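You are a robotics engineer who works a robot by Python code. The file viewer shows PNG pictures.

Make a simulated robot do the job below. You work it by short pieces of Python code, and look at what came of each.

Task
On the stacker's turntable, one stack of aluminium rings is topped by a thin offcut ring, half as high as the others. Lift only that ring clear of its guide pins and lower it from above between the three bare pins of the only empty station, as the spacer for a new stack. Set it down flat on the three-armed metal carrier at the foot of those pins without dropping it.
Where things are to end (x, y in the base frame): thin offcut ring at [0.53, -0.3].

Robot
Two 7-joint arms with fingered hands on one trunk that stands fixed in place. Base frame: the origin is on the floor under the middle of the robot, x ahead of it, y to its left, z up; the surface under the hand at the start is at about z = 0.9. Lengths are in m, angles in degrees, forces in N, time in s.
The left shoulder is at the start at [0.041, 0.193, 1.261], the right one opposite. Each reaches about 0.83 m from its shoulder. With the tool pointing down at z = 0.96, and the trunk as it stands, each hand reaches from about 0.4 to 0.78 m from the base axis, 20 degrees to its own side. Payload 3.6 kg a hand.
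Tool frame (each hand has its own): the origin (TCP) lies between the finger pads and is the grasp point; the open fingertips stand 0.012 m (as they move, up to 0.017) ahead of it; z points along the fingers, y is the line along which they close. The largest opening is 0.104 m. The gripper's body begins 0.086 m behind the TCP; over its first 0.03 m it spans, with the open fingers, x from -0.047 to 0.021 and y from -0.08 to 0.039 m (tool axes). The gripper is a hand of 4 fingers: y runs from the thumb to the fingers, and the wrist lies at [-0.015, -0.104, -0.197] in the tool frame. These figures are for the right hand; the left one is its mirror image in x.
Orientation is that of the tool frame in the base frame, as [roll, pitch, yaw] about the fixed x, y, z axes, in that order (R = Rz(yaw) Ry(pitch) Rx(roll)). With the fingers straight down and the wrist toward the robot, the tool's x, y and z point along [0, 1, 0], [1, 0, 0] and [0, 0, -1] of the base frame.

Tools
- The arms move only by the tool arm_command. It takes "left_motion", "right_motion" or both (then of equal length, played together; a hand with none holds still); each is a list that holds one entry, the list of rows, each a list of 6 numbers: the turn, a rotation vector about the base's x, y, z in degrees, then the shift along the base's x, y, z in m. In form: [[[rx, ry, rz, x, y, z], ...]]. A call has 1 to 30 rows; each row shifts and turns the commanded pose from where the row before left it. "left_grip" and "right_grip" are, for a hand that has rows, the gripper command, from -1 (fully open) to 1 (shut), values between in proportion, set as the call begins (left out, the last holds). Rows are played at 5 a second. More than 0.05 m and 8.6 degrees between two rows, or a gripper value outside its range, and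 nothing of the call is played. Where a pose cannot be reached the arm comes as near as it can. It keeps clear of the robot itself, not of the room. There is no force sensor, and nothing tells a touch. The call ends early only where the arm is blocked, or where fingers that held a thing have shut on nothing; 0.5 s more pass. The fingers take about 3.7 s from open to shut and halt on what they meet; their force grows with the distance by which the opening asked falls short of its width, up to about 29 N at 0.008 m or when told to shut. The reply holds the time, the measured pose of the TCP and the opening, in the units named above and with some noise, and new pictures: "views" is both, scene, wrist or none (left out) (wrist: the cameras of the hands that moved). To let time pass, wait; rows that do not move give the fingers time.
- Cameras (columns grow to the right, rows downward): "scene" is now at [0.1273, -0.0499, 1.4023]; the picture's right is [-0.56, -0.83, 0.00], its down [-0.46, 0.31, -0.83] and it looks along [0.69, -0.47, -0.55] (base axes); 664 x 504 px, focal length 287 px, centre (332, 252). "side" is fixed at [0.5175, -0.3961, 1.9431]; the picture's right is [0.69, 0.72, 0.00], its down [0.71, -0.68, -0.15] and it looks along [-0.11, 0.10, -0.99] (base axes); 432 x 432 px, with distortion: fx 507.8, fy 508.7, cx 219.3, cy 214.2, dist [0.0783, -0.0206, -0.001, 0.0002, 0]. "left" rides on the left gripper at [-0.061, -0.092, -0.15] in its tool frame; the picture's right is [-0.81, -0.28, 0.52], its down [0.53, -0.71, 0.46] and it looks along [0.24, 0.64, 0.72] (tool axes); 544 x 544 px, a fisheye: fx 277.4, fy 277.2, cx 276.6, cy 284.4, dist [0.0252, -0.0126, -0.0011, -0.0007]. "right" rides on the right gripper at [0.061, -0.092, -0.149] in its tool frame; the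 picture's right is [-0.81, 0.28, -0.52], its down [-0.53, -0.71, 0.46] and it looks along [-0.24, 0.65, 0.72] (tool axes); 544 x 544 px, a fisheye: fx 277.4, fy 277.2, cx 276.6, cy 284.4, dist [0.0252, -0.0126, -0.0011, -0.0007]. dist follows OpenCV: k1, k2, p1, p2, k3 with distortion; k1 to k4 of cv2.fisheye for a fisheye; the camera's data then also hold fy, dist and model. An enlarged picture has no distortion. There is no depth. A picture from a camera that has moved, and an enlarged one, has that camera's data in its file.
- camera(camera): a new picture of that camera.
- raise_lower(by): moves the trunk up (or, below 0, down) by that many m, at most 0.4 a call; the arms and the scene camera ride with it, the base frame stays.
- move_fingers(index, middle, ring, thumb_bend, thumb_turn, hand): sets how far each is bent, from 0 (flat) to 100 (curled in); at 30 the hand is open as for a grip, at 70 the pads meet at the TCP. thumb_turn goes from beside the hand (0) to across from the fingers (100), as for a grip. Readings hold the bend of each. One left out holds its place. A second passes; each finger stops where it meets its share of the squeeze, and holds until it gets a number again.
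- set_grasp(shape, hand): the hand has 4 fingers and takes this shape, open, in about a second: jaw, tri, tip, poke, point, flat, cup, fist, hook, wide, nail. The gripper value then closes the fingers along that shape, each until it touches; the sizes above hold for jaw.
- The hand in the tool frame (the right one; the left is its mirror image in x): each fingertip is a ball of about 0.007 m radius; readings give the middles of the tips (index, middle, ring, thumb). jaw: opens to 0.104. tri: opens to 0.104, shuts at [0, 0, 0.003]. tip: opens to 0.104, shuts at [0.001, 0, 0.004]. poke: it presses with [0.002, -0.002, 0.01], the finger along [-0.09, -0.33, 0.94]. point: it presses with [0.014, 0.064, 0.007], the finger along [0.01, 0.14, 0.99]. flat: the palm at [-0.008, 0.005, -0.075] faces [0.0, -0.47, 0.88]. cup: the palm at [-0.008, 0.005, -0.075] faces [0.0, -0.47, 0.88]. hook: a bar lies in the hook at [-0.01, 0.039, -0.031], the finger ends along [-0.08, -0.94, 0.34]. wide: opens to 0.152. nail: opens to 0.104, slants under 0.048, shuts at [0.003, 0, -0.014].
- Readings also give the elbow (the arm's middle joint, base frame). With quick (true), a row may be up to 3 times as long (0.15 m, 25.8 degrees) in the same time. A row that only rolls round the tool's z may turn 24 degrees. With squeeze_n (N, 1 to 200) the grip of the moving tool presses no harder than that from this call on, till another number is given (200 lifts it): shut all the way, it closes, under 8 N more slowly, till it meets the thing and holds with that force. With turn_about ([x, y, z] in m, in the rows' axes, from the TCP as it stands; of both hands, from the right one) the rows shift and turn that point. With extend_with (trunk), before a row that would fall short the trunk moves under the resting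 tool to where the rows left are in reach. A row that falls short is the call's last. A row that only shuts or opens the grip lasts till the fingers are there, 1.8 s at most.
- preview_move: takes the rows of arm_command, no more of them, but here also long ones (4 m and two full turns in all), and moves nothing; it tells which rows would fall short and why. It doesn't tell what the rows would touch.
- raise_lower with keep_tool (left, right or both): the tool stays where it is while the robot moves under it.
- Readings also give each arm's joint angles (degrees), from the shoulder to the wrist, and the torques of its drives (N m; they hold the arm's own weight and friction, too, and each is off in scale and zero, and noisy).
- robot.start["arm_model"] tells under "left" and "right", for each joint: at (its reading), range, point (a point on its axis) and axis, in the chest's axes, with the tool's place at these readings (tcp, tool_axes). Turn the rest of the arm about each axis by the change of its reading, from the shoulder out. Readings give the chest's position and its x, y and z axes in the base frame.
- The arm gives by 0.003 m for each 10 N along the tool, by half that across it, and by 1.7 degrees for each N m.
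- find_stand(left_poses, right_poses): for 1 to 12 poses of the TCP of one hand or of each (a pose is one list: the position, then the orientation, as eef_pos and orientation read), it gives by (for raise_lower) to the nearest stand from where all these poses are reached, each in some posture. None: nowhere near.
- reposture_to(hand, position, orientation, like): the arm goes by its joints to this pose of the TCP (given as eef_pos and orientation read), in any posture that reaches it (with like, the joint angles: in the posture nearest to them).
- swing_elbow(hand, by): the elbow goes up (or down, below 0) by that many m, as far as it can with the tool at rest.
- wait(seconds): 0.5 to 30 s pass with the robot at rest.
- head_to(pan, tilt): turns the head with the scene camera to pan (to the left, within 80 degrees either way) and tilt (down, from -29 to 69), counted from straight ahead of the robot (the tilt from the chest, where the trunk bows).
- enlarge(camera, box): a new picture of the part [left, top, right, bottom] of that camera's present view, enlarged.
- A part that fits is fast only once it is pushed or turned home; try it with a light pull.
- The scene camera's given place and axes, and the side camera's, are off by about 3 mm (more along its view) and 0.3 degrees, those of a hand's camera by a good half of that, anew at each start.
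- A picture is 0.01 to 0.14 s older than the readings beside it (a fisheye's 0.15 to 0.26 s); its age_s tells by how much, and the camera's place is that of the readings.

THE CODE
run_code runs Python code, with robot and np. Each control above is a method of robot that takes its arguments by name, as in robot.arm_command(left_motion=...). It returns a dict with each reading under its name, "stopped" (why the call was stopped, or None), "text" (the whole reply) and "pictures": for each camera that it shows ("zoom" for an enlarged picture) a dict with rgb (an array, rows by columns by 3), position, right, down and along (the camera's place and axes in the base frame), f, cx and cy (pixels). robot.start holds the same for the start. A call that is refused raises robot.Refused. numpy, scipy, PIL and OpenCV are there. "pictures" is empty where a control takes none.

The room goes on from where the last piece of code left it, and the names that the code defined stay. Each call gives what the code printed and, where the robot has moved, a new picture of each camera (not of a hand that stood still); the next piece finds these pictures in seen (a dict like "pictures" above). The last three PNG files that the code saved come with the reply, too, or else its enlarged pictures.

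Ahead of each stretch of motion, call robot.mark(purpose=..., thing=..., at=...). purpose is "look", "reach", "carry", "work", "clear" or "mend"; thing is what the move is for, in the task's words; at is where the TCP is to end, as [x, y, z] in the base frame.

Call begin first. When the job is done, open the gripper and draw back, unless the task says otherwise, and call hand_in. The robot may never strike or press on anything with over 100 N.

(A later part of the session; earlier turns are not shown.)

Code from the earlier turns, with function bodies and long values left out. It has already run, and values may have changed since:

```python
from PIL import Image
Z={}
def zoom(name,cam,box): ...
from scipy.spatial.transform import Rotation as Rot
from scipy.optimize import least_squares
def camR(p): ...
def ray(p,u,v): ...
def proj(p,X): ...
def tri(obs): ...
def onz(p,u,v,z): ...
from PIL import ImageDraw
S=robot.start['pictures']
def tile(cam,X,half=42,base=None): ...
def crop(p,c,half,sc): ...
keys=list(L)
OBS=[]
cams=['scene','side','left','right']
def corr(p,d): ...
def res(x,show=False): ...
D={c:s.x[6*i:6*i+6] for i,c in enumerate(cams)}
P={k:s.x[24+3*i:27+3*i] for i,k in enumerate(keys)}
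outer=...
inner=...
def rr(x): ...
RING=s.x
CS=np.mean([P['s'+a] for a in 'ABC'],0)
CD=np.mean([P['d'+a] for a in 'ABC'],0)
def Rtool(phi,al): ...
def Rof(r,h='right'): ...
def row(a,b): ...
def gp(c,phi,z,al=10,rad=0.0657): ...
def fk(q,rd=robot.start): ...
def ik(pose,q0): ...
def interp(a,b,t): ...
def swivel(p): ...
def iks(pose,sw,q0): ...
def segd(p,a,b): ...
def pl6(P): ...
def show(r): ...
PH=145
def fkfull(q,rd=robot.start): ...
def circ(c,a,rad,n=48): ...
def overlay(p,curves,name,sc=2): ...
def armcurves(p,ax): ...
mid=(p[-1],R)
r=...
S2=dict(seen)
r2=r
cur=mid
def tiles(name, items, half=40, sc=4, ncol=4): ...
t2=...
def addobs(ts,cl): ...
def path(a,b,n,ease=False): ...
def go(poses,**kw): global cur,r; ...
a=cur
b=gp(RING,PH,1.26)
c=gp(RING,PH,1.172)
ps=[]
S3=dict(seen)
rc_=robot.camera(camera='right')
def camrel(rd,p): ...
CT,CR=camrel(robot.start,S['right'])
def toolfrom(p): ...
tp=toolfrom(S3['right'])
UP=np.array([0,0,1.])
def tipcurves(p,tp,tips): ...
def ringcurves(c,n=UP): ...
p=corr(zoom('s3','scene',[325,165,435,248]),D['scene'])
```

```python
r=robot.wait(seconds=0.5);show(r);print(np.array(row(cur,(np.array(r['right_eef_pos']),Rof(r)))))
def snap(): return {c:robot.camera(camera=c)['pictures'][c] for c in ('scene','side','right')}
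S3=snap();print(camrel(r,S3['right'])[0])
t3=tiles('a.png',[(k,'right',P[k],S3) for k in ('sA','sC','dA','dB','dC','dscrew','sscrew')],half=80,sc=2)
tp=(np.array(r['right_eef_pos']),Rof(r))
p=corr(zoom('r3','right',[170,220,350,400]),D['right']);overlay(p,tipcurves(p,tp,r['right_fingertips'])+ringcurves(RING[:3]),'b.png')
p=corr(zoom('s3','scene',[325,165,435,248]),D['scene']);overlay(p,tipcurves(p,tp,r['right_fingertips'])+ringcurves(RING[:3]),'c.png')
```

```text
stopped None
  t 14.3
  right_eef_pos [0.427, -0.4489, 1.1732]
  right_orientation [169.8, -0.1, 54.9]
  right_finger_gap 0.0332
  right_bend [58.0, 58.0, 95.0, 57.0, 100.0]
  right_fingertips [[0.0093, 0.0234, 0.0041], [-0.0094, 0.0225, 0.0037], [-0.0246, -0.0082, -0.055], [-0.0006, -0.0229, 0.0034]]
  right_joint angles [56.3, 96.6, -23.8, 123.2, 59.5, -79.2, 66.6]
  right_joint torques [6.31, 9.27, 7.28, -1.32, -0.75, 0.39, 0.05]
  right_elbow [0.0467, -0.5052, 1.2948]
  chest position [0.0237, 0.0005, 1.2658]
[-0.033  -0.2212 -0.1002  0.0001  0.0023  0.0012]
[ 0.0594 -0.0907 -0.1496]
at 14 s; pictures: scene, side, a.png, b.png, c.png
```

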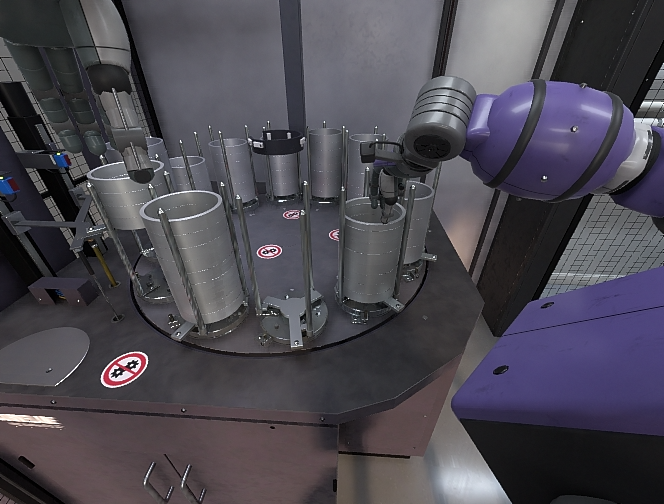

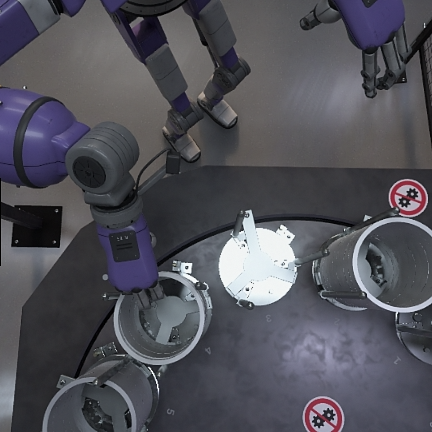

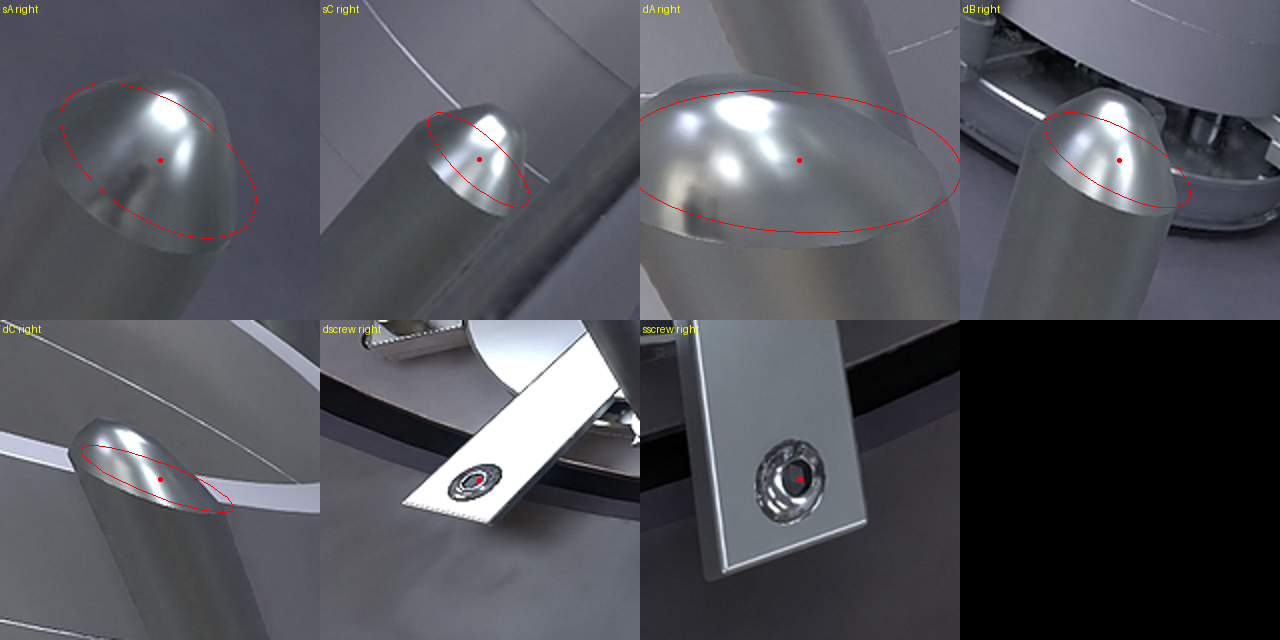

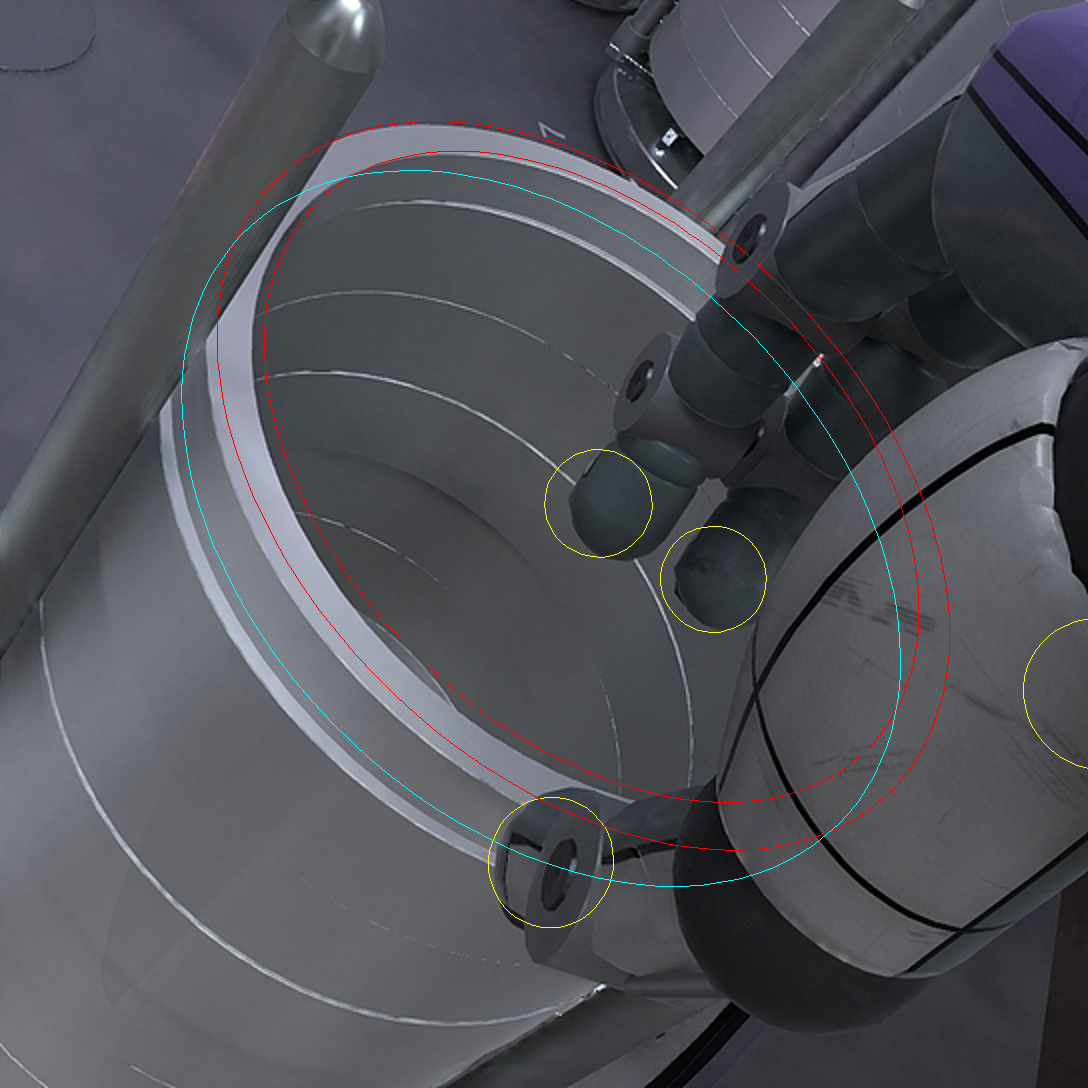

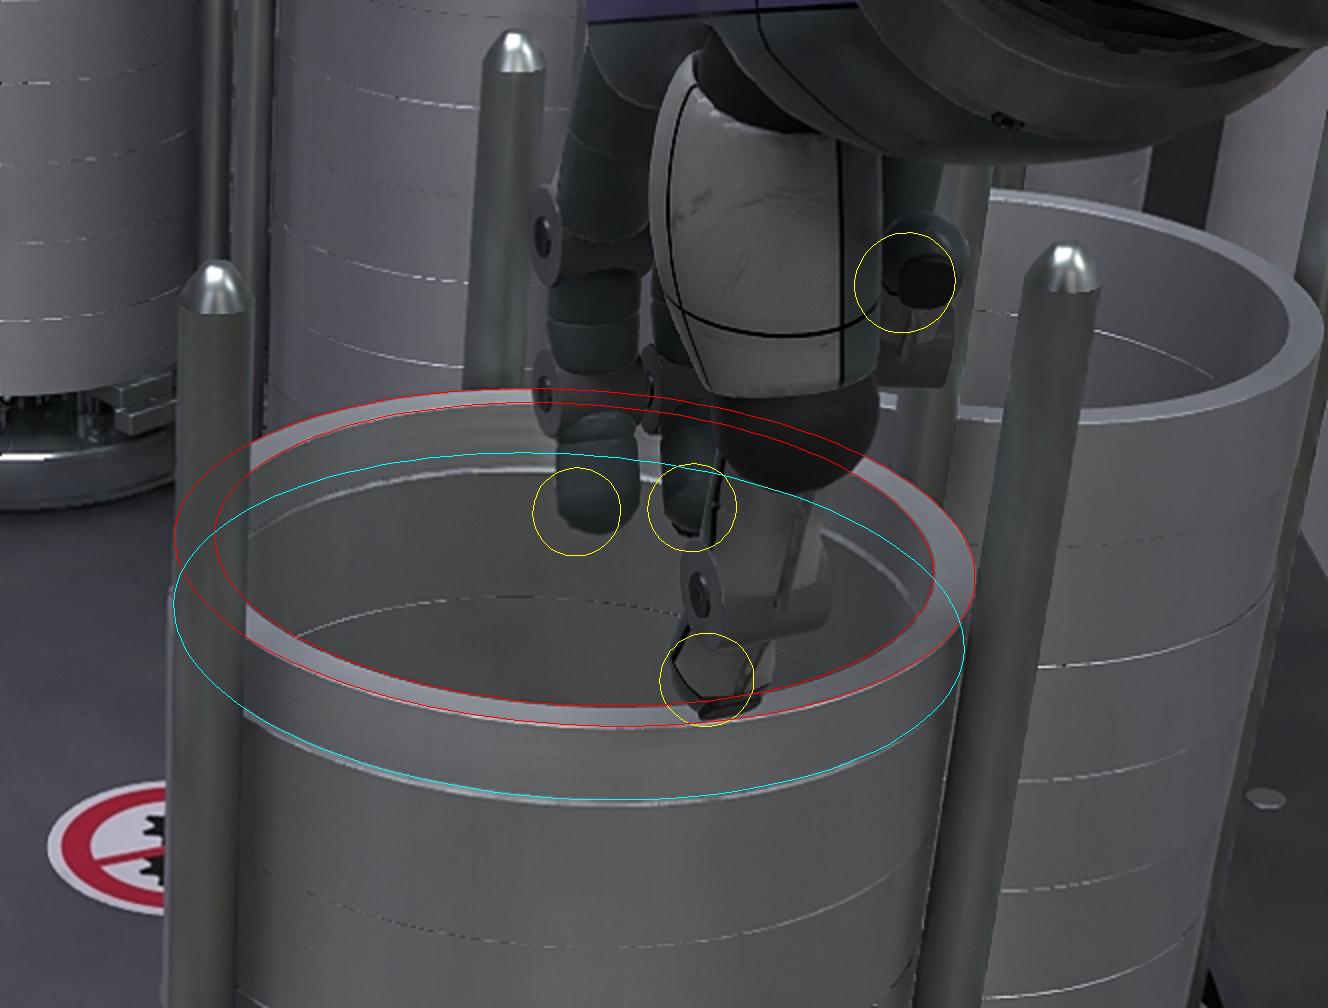

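```python
addobs(t3,[(139,174),(470,167),(780,175),(1102,168),(148,482),(475,483),(790,482)])
def bundle():
    global D,P,CS,CD
    x0=np.r_[np.concatenate([D[c] for c in cams]),np.concatenate([P[k] for k in keys])]
    s=least_squares(res,x0,x_scale=0.001);res(s.x,True);print()
    sd=np.sqrt(np.diag(np.linalg.inv(s.jac.T@s.jac)))
    D={c:s.x[6*i:6*i+6] for i,c in enumerate(cams)};P={k:s.x[24+3*i:27+3*i] for i,k in enumerate(keys)}
    for c in cams: print(c,D[c][:3],np.degrees(D[c][3:]))
    CS=np.mean([P['s'+a] for a in 'ABC'],0);CD=np.mean([P['d'+a] for a in 'ABC'],0)
    print('CS',CS,'CD',CD,sd[24:27],'carrier z',P['dscrew'][2],sd[44],[np.linalg.norm(P['d'+a]-CD).round(4) for a in 'ABC'])
bundle()
pa=corr(Z['sc_ring'],D['scene']);pb=corr(Z['side_ring'],D['side']);pr=corr(Z['r3'],D['right']);ps=corr(Z['s3'],D['scene'])
outer=[(pa,outer[0][1]),(pb,outer[1][1]),(pr,np.array([(420,125),(600,166),(207,360),(245,526),(350,679),(480,781)])/2)]
inner=[(pa,inner[0][1]),(pb,inner[1][1]),(pr,np.array([(440,154),(600,190),(253,350),(300,520),(400,655),(500,741)])/2)]
s=least_squares(rr,RING);print(s.x,s.fun.round(1));RING=s.x
for u,v in [(300,690),(500,758),(740,787),(950,762)]:
    f=least_squares(lambda z:np.linalg.norm(onz(pa,u/2,v/2,z[0])[:2]-RING[:2])-RING[3],[1.14]);print('bottom',f.x)
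CT=np.array([0.061,-0.092,-0.149])
tc=toolfrom(S3['right']);print('tool by camera - commanded',np.array(row(cur,tc)))
for n,a,b in [('index ball',(618,508),(597,492)),('middle ball',(728,578),(702,494)),('index DIP',(640,380),(543,397)),('index PIP',(750,238),(541,236)),('thumb IP',(559,873),(699,594))]:
    X,e=tri([(pr,a[0]/2,a[1]/2),(ps,b[0]/2,b[1]/2)]);print(n,X,e,'in commanded frame',cur[1].T@(X-cur[0]),'in cam frame',tc[1].T@(X-tc[0]))
zoom('a','right',[235,275,325,395]);zoom('b','scene',[355,185,410,227]);zoom('c','side',[105,255,185,335])
```

```text
sA scene 0.15; sA side 0.05; sA left 0.14; sA right 0.12; sB scene 0.11; sB side 0.04; sC scene 0.07; sC side 0.13; sC left 0.13; dA scene 0.15; dA side 0.03; dA left 0.14; dA right 0.25; dB scene 0.31; dB side 0.12; dB left 0.09; dB right 0.15; dC scene 0.1; dC side 0.04; dC left 0.24; dC right 0.02; dscrew scene 0.06; dscrew side 0.03; dscrew left 0.07; dscrew right 0.1; sscrew scene 0.15; sscrew side 0.03; sscrew right 0.28; lscrew scene 0.11; lscrew left 0.07; lscrew right 0.05; sA right 0.19; sB right 0.15; sC right 0.25; dB right 0.25; dC right 0.2; sA scene 0.17; sB scene 0.21; sC scene 0.24; dA scene 0.19; dB scene 0.09; dscrew scene 0.17; sscrew scene 0.16; sA right 0.09; sC right 0.22; dA right 0.2; dB right 0.21; dC right 0.04; dscrew right 0.13; sscrew right 0.39; 
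scene [-0.0041  0.0014 -0.0055] [0.1774 0.3915 0.3013]
side [ 0.0012 -0.0013 -0.0018] [-0.0636 -0.0761  0.021 ]
left [0.002  0.0005 0.0036] [ 0.0733 -0.0144  0.1324]
right [-0.0011 -0.0016 -0.0012] [-0.058   0.2524  0.1007]
CS [ 0.4814 -0.4856  1.2075] CD [ 0.535  -0.3032  1.2075] [0.0006 0.0004 0.0007] carrier z 0.9453048331583119 0.001048092563250985 [np.float64(0.0773), np.float64(0.0773), np.float64(0.0772)]
[ 0.482  -0.4873  1.146   0.0696  0.0626] [-0.1 -0.2  0.8 -0.  -0.8  0.1 -0.7 -0.4  0.4 -0.9 -0.9 -0.2  0.3 -0.2 -0.3  0.4 -0.1  0.7 -0.2 -0.1 -0.1  1.   1.2  0.4 -0.6 -0.5 -0.1 -0.3  0.3
 -0.3 -0.6  0.2 -0.  -0.4  0.4  0.6  0.5  0.2  0.1 -0.2  0.2  0.  -0.2  0.5]
bottom [1.1337]
bottom [1.1332]
bottom [1.1327]
bottom [1.133]
tool by camera - commanded [-0.0493 -0.4217 -0.0029  0.0007  0.0004  0.0023]
index ball [ 0.4507 -0.455   1.1753] [0.0002, 0.0002] in commanded frame [0.0106 0.0219 0.0005] in cam frame [0.0098 0.0211 0.0028]
middle ball [ 0.4416 -0.471   1.1734] [0.0003, 0.0003] in commanded frame [-0.0078  0.0233  0.0026] in cam frame [-0.0086  0.0225  0.0049]
index DIP [ 0.4617 -0.4533  1.1886] [0.0001, 0.0001] in commanded frame [ 0.0182  0.0321 -0.0112] in cam frame [ 0.0175  0.0314 -0.0088]
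index PIP [ 0.4624 -0.4507  1.2157] [0.0001, 0.0001] in commanded frame [ 0.0207  0.0359 -0.0381] in cam frame [ 0.0201  0.0354 -0.0356]
thumb IP [ 0.4028 -0.422   1.1851] [0.0, 0.0] in commanded frame [ 0.0101 -0.0337 -0.0192] in cam frame [ 0.0093 -0.0344 -0.0172]
at 14 s; pictures: 119_zoom.png, 120_zoom.png, 121_zoom.png
```

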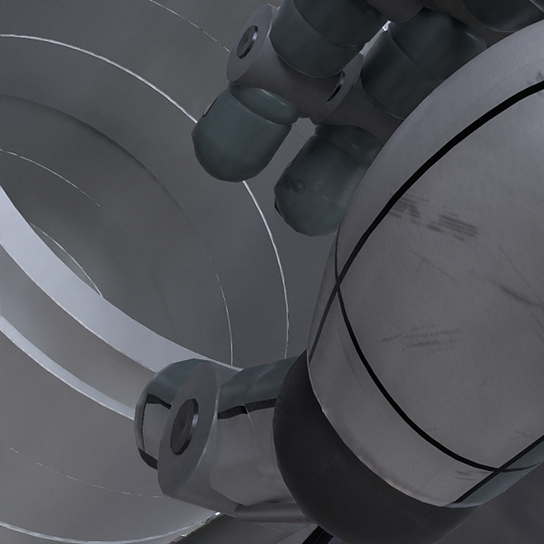

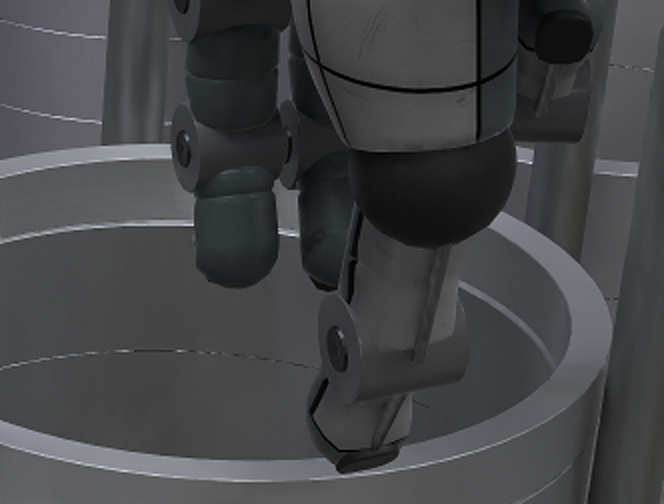

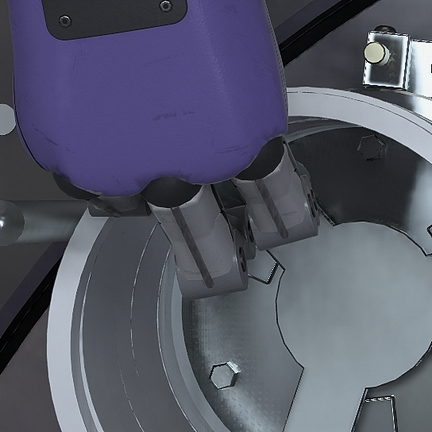

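```python
OFF=np.array([0.0007,0.001,0.0018])
cg=(RING[:2]+CS[:2])/2
G=gp(cg,PH,1.1433,al=9,rad=0.066);Gc=(G[0]-OFF,G[1])
robot.mark(purpose='reach',thing='thin offcut ring',at=[float(v) for v in G[0]])
go([interp(cur,Gc,t) for t in (0.25,0.55,0.8,0.95,1.0)],right_grip=0.55)
S4=snap();tc=toolfrom(S4['right']);print('tool by camera - wanted',np.array(row(G,tc)))
ps=corr(zoom('s4','scene',[345,190,425,251]),D['scene']);overlay(ps,tipcurves(ps,tc,r['right_fingertips'])+ringcurves(RING[:3]),'c.png')
pr=corr(zoom('r4','right',[215,280,335,400]),D['right']);overlay(pr,tipcurves(pr,tc,r['right_fingertips'])+ringcurves(RING[:3]),'b.png')
for t in r['right_fingertips']:
    X=tc[0]+tc[1]@np.array(t);print(X,np.linalg.norm(X[:2]-RING[:2]))
```

```text
stopped None
  t 15.7
  right_eef_pos [0.4278, -0.4494, 1.1417]
  right_orientation [171.0, -0.2, 54.8]
  right_finger_gap 0.0215
  right_bend [61.0, 61.0, 95.0, 62.0, 100.0]
  right_fingertips [[0.0092, 0.0186, 0.0039], [-0.0086, 0.0185, 0.0043], [-0.0246, -0.0082, -0.055], [0.0001, -0.0192, 0.0027]]
  right_joint angles [54.3, 97.9, -28.3, 123.9, 57.2, -74.6, 70.1]
  right_joint torques [5.57, 9.37, 7.35, -1.35, -0.79, 0.39, 0.02]
  right_elbow [0.0439, -0.5044, 1.2983]
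  chest position [0.0238, 0.0005, 1.2658]
  err [ 0.1636 -0.115  -0.2     0.0009  0.0002  0.0002]
["right joints allow a turn about the tool's z of: [30.0, -210.0]"]
tool by camera - wanted [-0.0416 -0.3607  0.0011  0.0008 -0.0017  0.001 ]
[ 0.4492 -0.4536  1.1435] 0.04696769988615459
[ 0.439  -0.4682  1.143 ] 0.047039761684286294
[ 0.4003 -0.4608  1.1972] 0.0858902105786629
[ 0.4133 -0.4395  1.1385] 0.08363241747199121
at 16 s; pictures: scene, right, side, c.png, b.png
```

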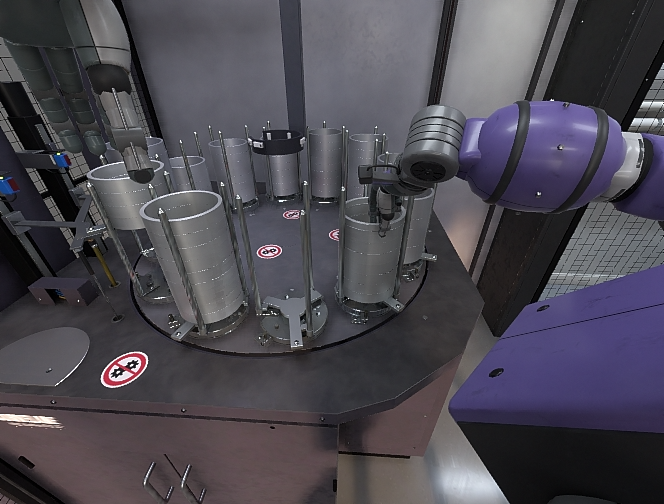

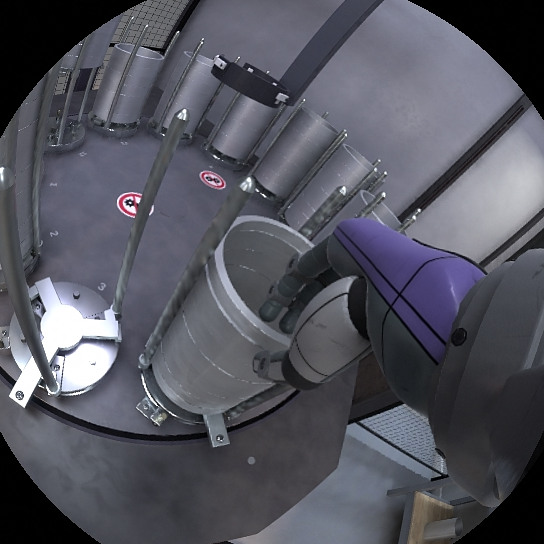

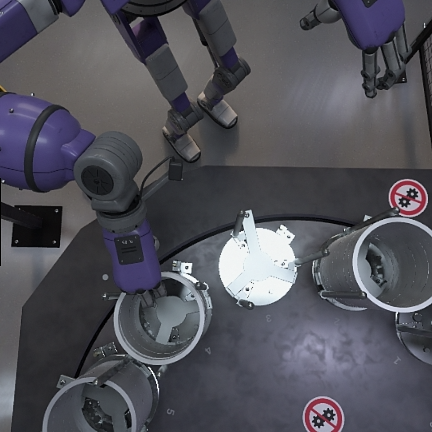

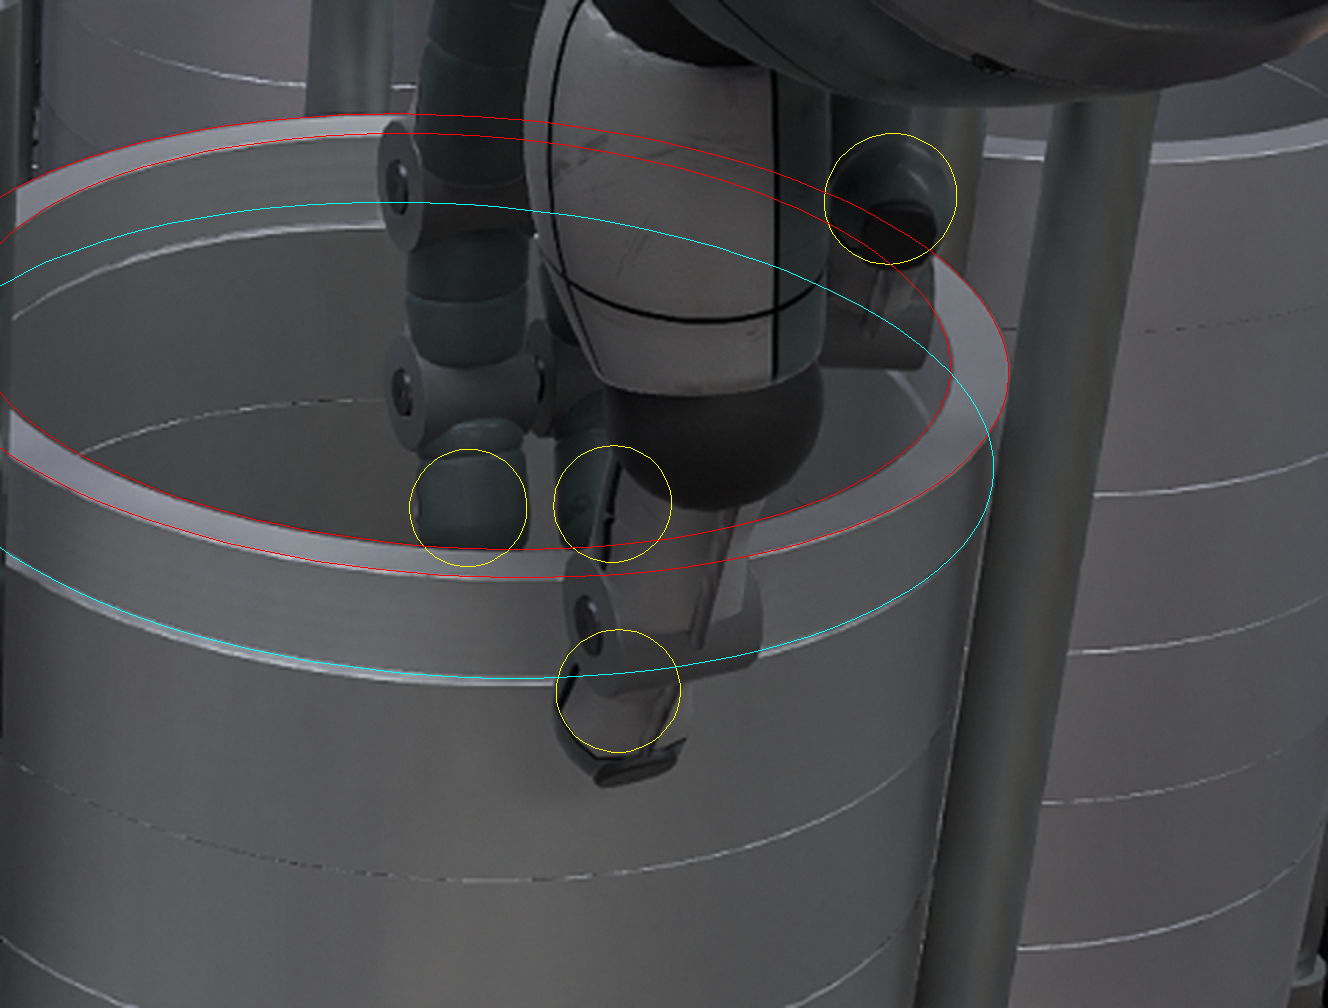

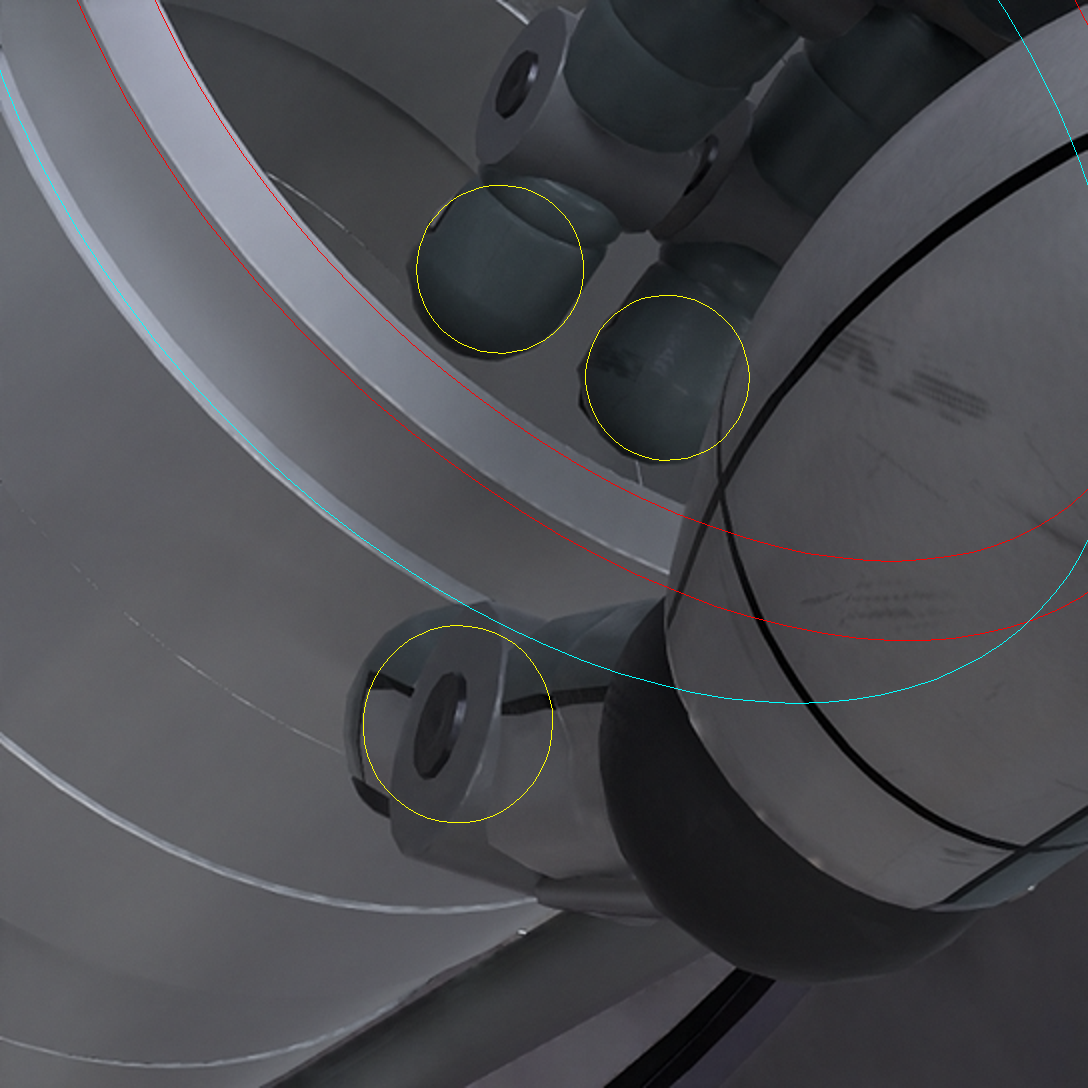

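```python
go([cur,cur],right_grip=1.0)
S5=snap();tc=toolfrom(S5['right']);print('tool by camera - wanted',np.array(row(G,tc)))
ps=corr(zoom('s4','scene',[330,180,425,252]),D['scene']);overlay(ps,tipcurves(ps,tc,r['right_fingertips'])+ringcurves(RING[:3]),'c.png')
pr=corr(zoom('r4','right',[215,280,335,400]),D['right']);overlay(pr,tipcurves(pr,tc,r['right_fingertips'])+ringcurves(RING[:3]),'b.png')
for t in r['right_fingertips']:
    X=tc[0]+tc[1]@np.array(t);print(X,np.linalg.norm(X[:2]-RING[:2]))
```

```text
stopped None
  t 17.6
  right_eef_pos [0.4278, -0.4495, 1.1416]
  right_orientation [171.0, -0.2, 54.8]
  right_finger_gap 0.0
  right_bend [69.0, 70.0, 100.0, 69.0, 100.0]
  right_fingertips [[0.0088, 0.0072, 0.0045], [-0.0083, 0.0084, 0.0046], [-0.0249, -0.0059, -0.0627], [-0.0011, -0.0095, 0.0031]]
  right_joint angles [54.3, 97.9, -28.3, 123.9, 57.2, -74.5, 70.1]
  right_joint torques [6.34, 10.16, 7.49, -1.18, -0.82, 0.4, 0.05]
  right_elbow [0.0439, -0.5044, 1.2983]
  chest position [0.0237, 0.0003, 1.2658]
  err [ 0.1636 -0.115  -0.2     0.0009  0.0001  0.0001]
["right joints allow a turn about the tool's z of: [30.0, -210.0]"]
tool by camera - wanted [ 0.0147 -0.3798  0.0036  0.0008 -0.0017  0.0009]
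[ 0.4399 -0.4476  1.1409] 0.057821983606130306
[ 0.4311 -0.4623  1.141 ] 0.056684743023779106
[ 0.4009 -0.4618  1.205 ] 0.0849426185596129
[ 0.4205 -0.4461  1.1396] 0.07393306672029938
at 18 s; pictures: scene, right, side, c.png, b.png
```

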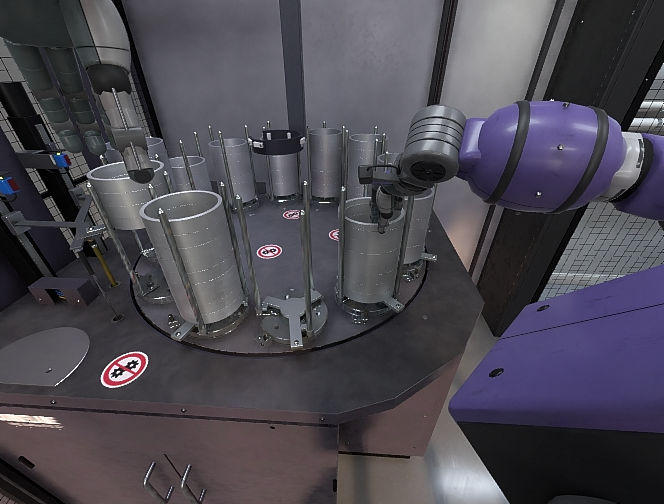

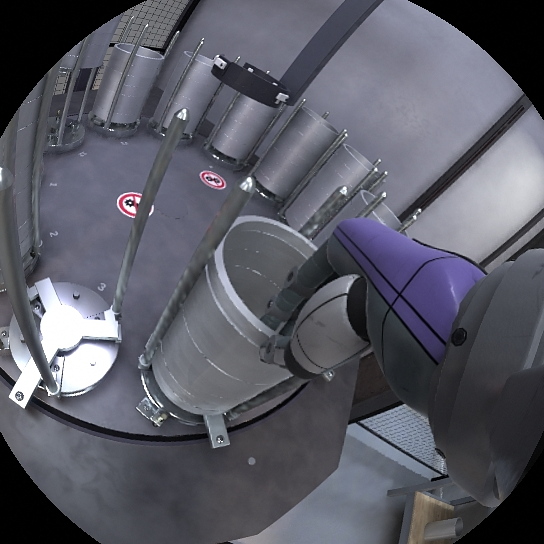

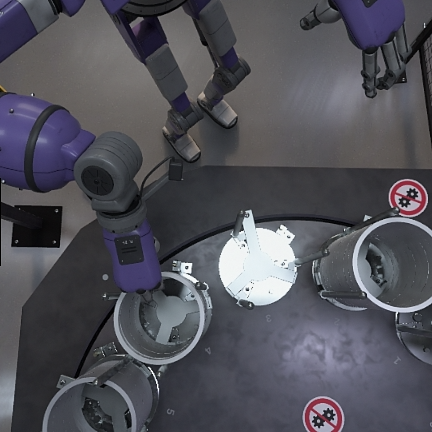

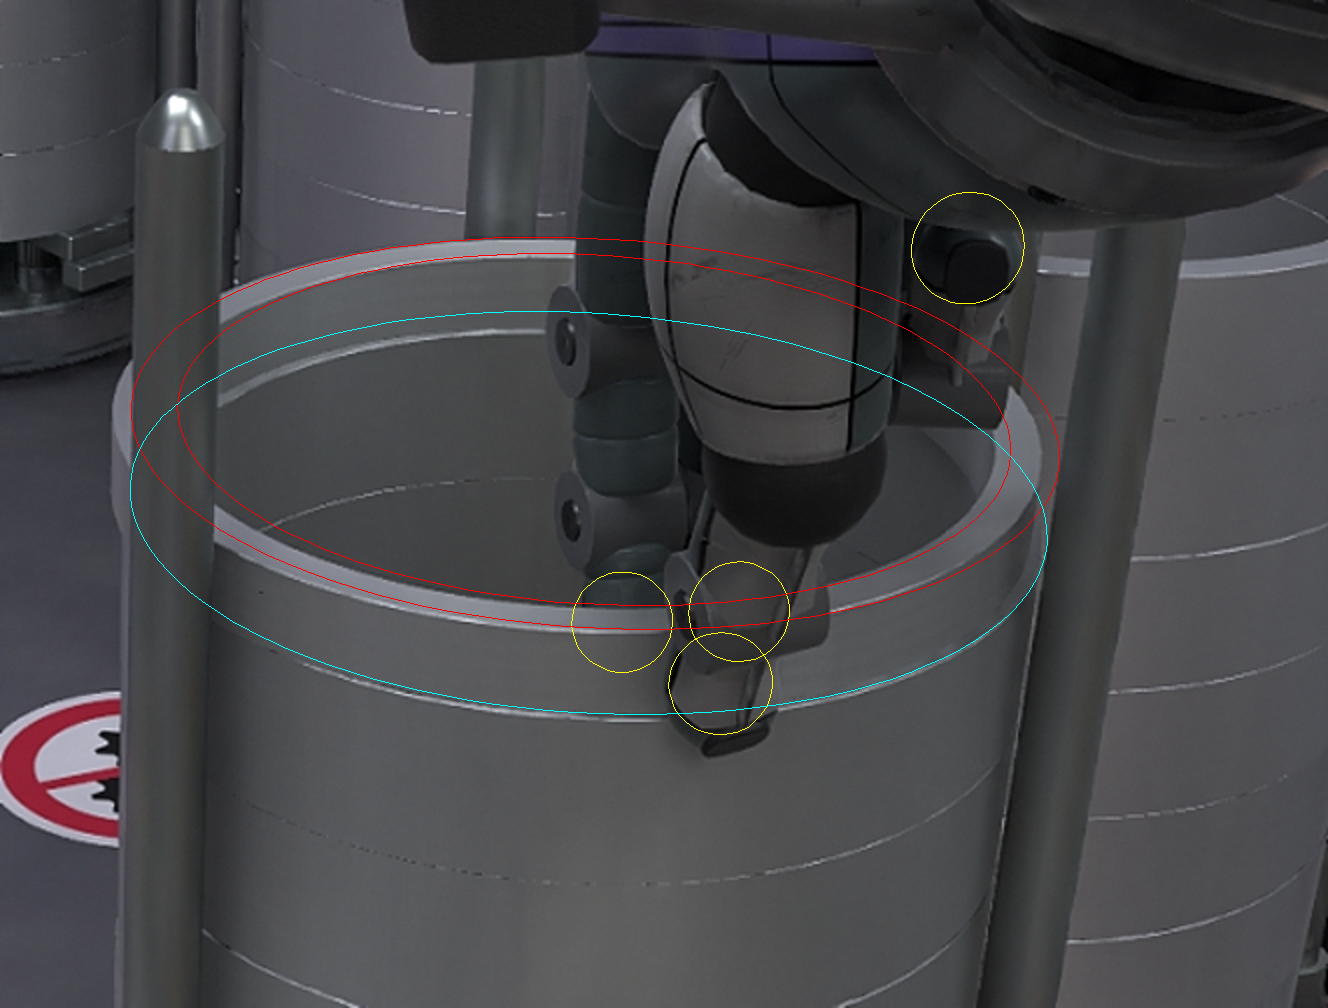

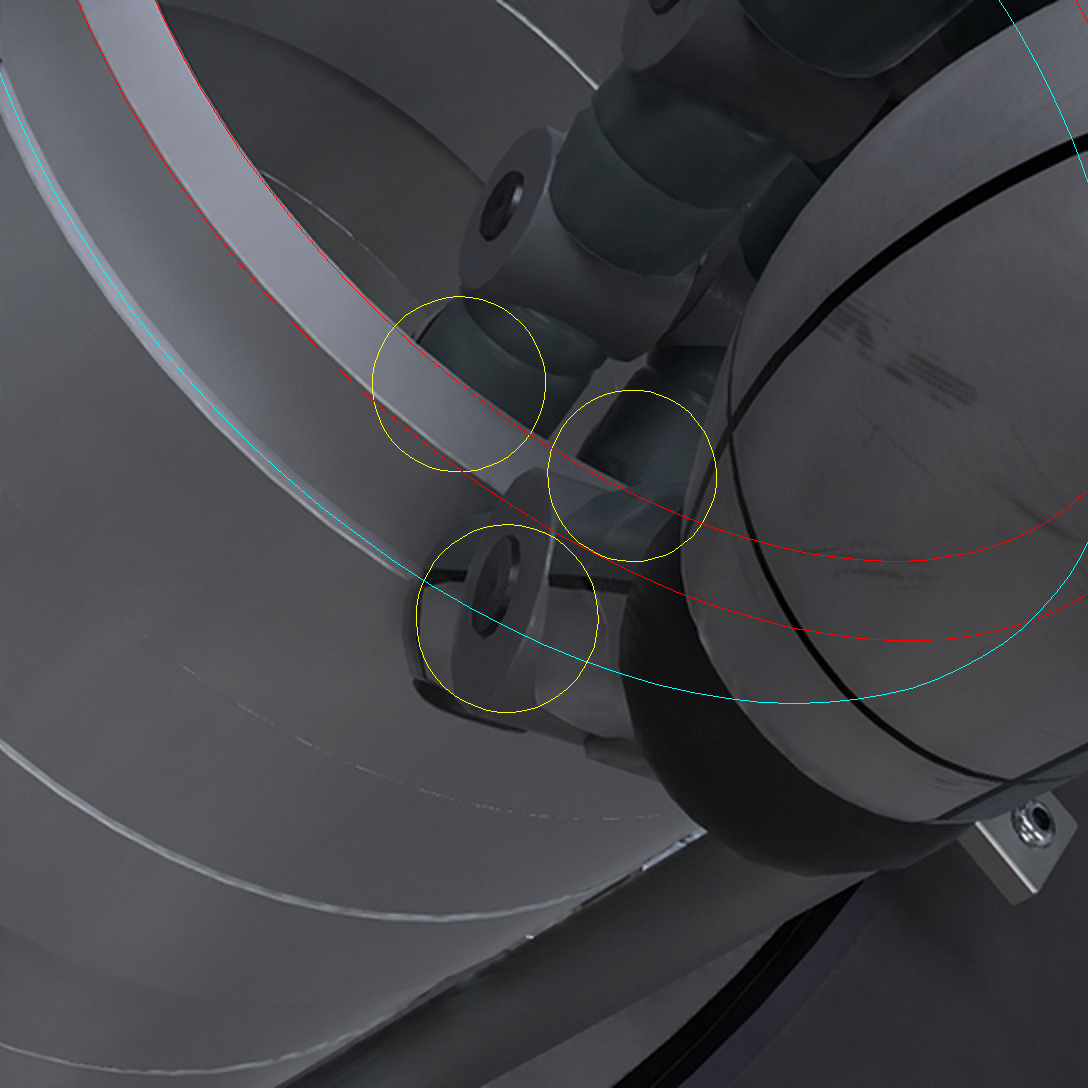

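```python
def sh(p,d): return (p[0]+np.array(d,float),p[1])
robot.mark(purpose='carry',thing='thin offcut ring',at=[float(v) for v in gp(CD,207,0.956)[0]])
a=cur
go([sh(a,d) for d in ([-0.0003,0,0.002],[-0.0008,0,0.006],[-0.0013,0,0.012],[-0.0015,0,0.018],[-0.0015,0,0.02])])
S5=snap();tc=toolfrom(S5['right']);print('tool by camera - cmd',np.array(row(cur,tc)))
c=np.r_[CS[:2],RING[2]+0.02]
ps=corr(zoom('s4','scene',[325,170,430,250]),D['scene']);overlay(ps,ringcurves(c),'c.png')
pr=corr(zoom('r4','right',[185,200,355,370]),D['right']);overlay(pr,ringcurves(c),'b.png')
pd=corr(zoom('d4','side',[100,256,220,376]),D['side']);overlay(pd,ringcurves(c),'a.png')
```

```text
stopped None
  t 18.9
  right_eef_pos [0.4259, -0.4493, 1.1614]
  right_orientation [171.0, -0.2, 54.8]
  right_finger_gap 0.0
  right_bend [69.0, 70.0, 100.0, 69.0, 100.0]
  right_fingertips [[0.0088, 0.0072, 0.0045], [-0.0083, 0.0084, 0.0046], [-0.0244, -0.005, -0.0655], [-0.0011, -0.0095, 0.0031]]
  right_joint angles [57.8, 96.8, -26.9, 123.3, 59.7, -78.3, 67.2]
  right_joint torques [6.54, 8.98, 7.76, -1.33, -0.83, 0.5, 0.04]
  right_elbow [0.0466, -0.5052, 1.2947]
  chest position [0.0241, 0.0004, 1.2652]
  err [ 0.1636 -0.115  -0.2     0.0005  0.0003 -0.0001]
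["right joints allow a turn about the tool's z of: [30.0, -140.0]"]
tool by camera - cmd [ 0.1581 -0.3422 -0.0439  0.0018 -0.0005  0.0003]
at 19 s; pictures: scene, right, side, c.png, b.png, a.png
```

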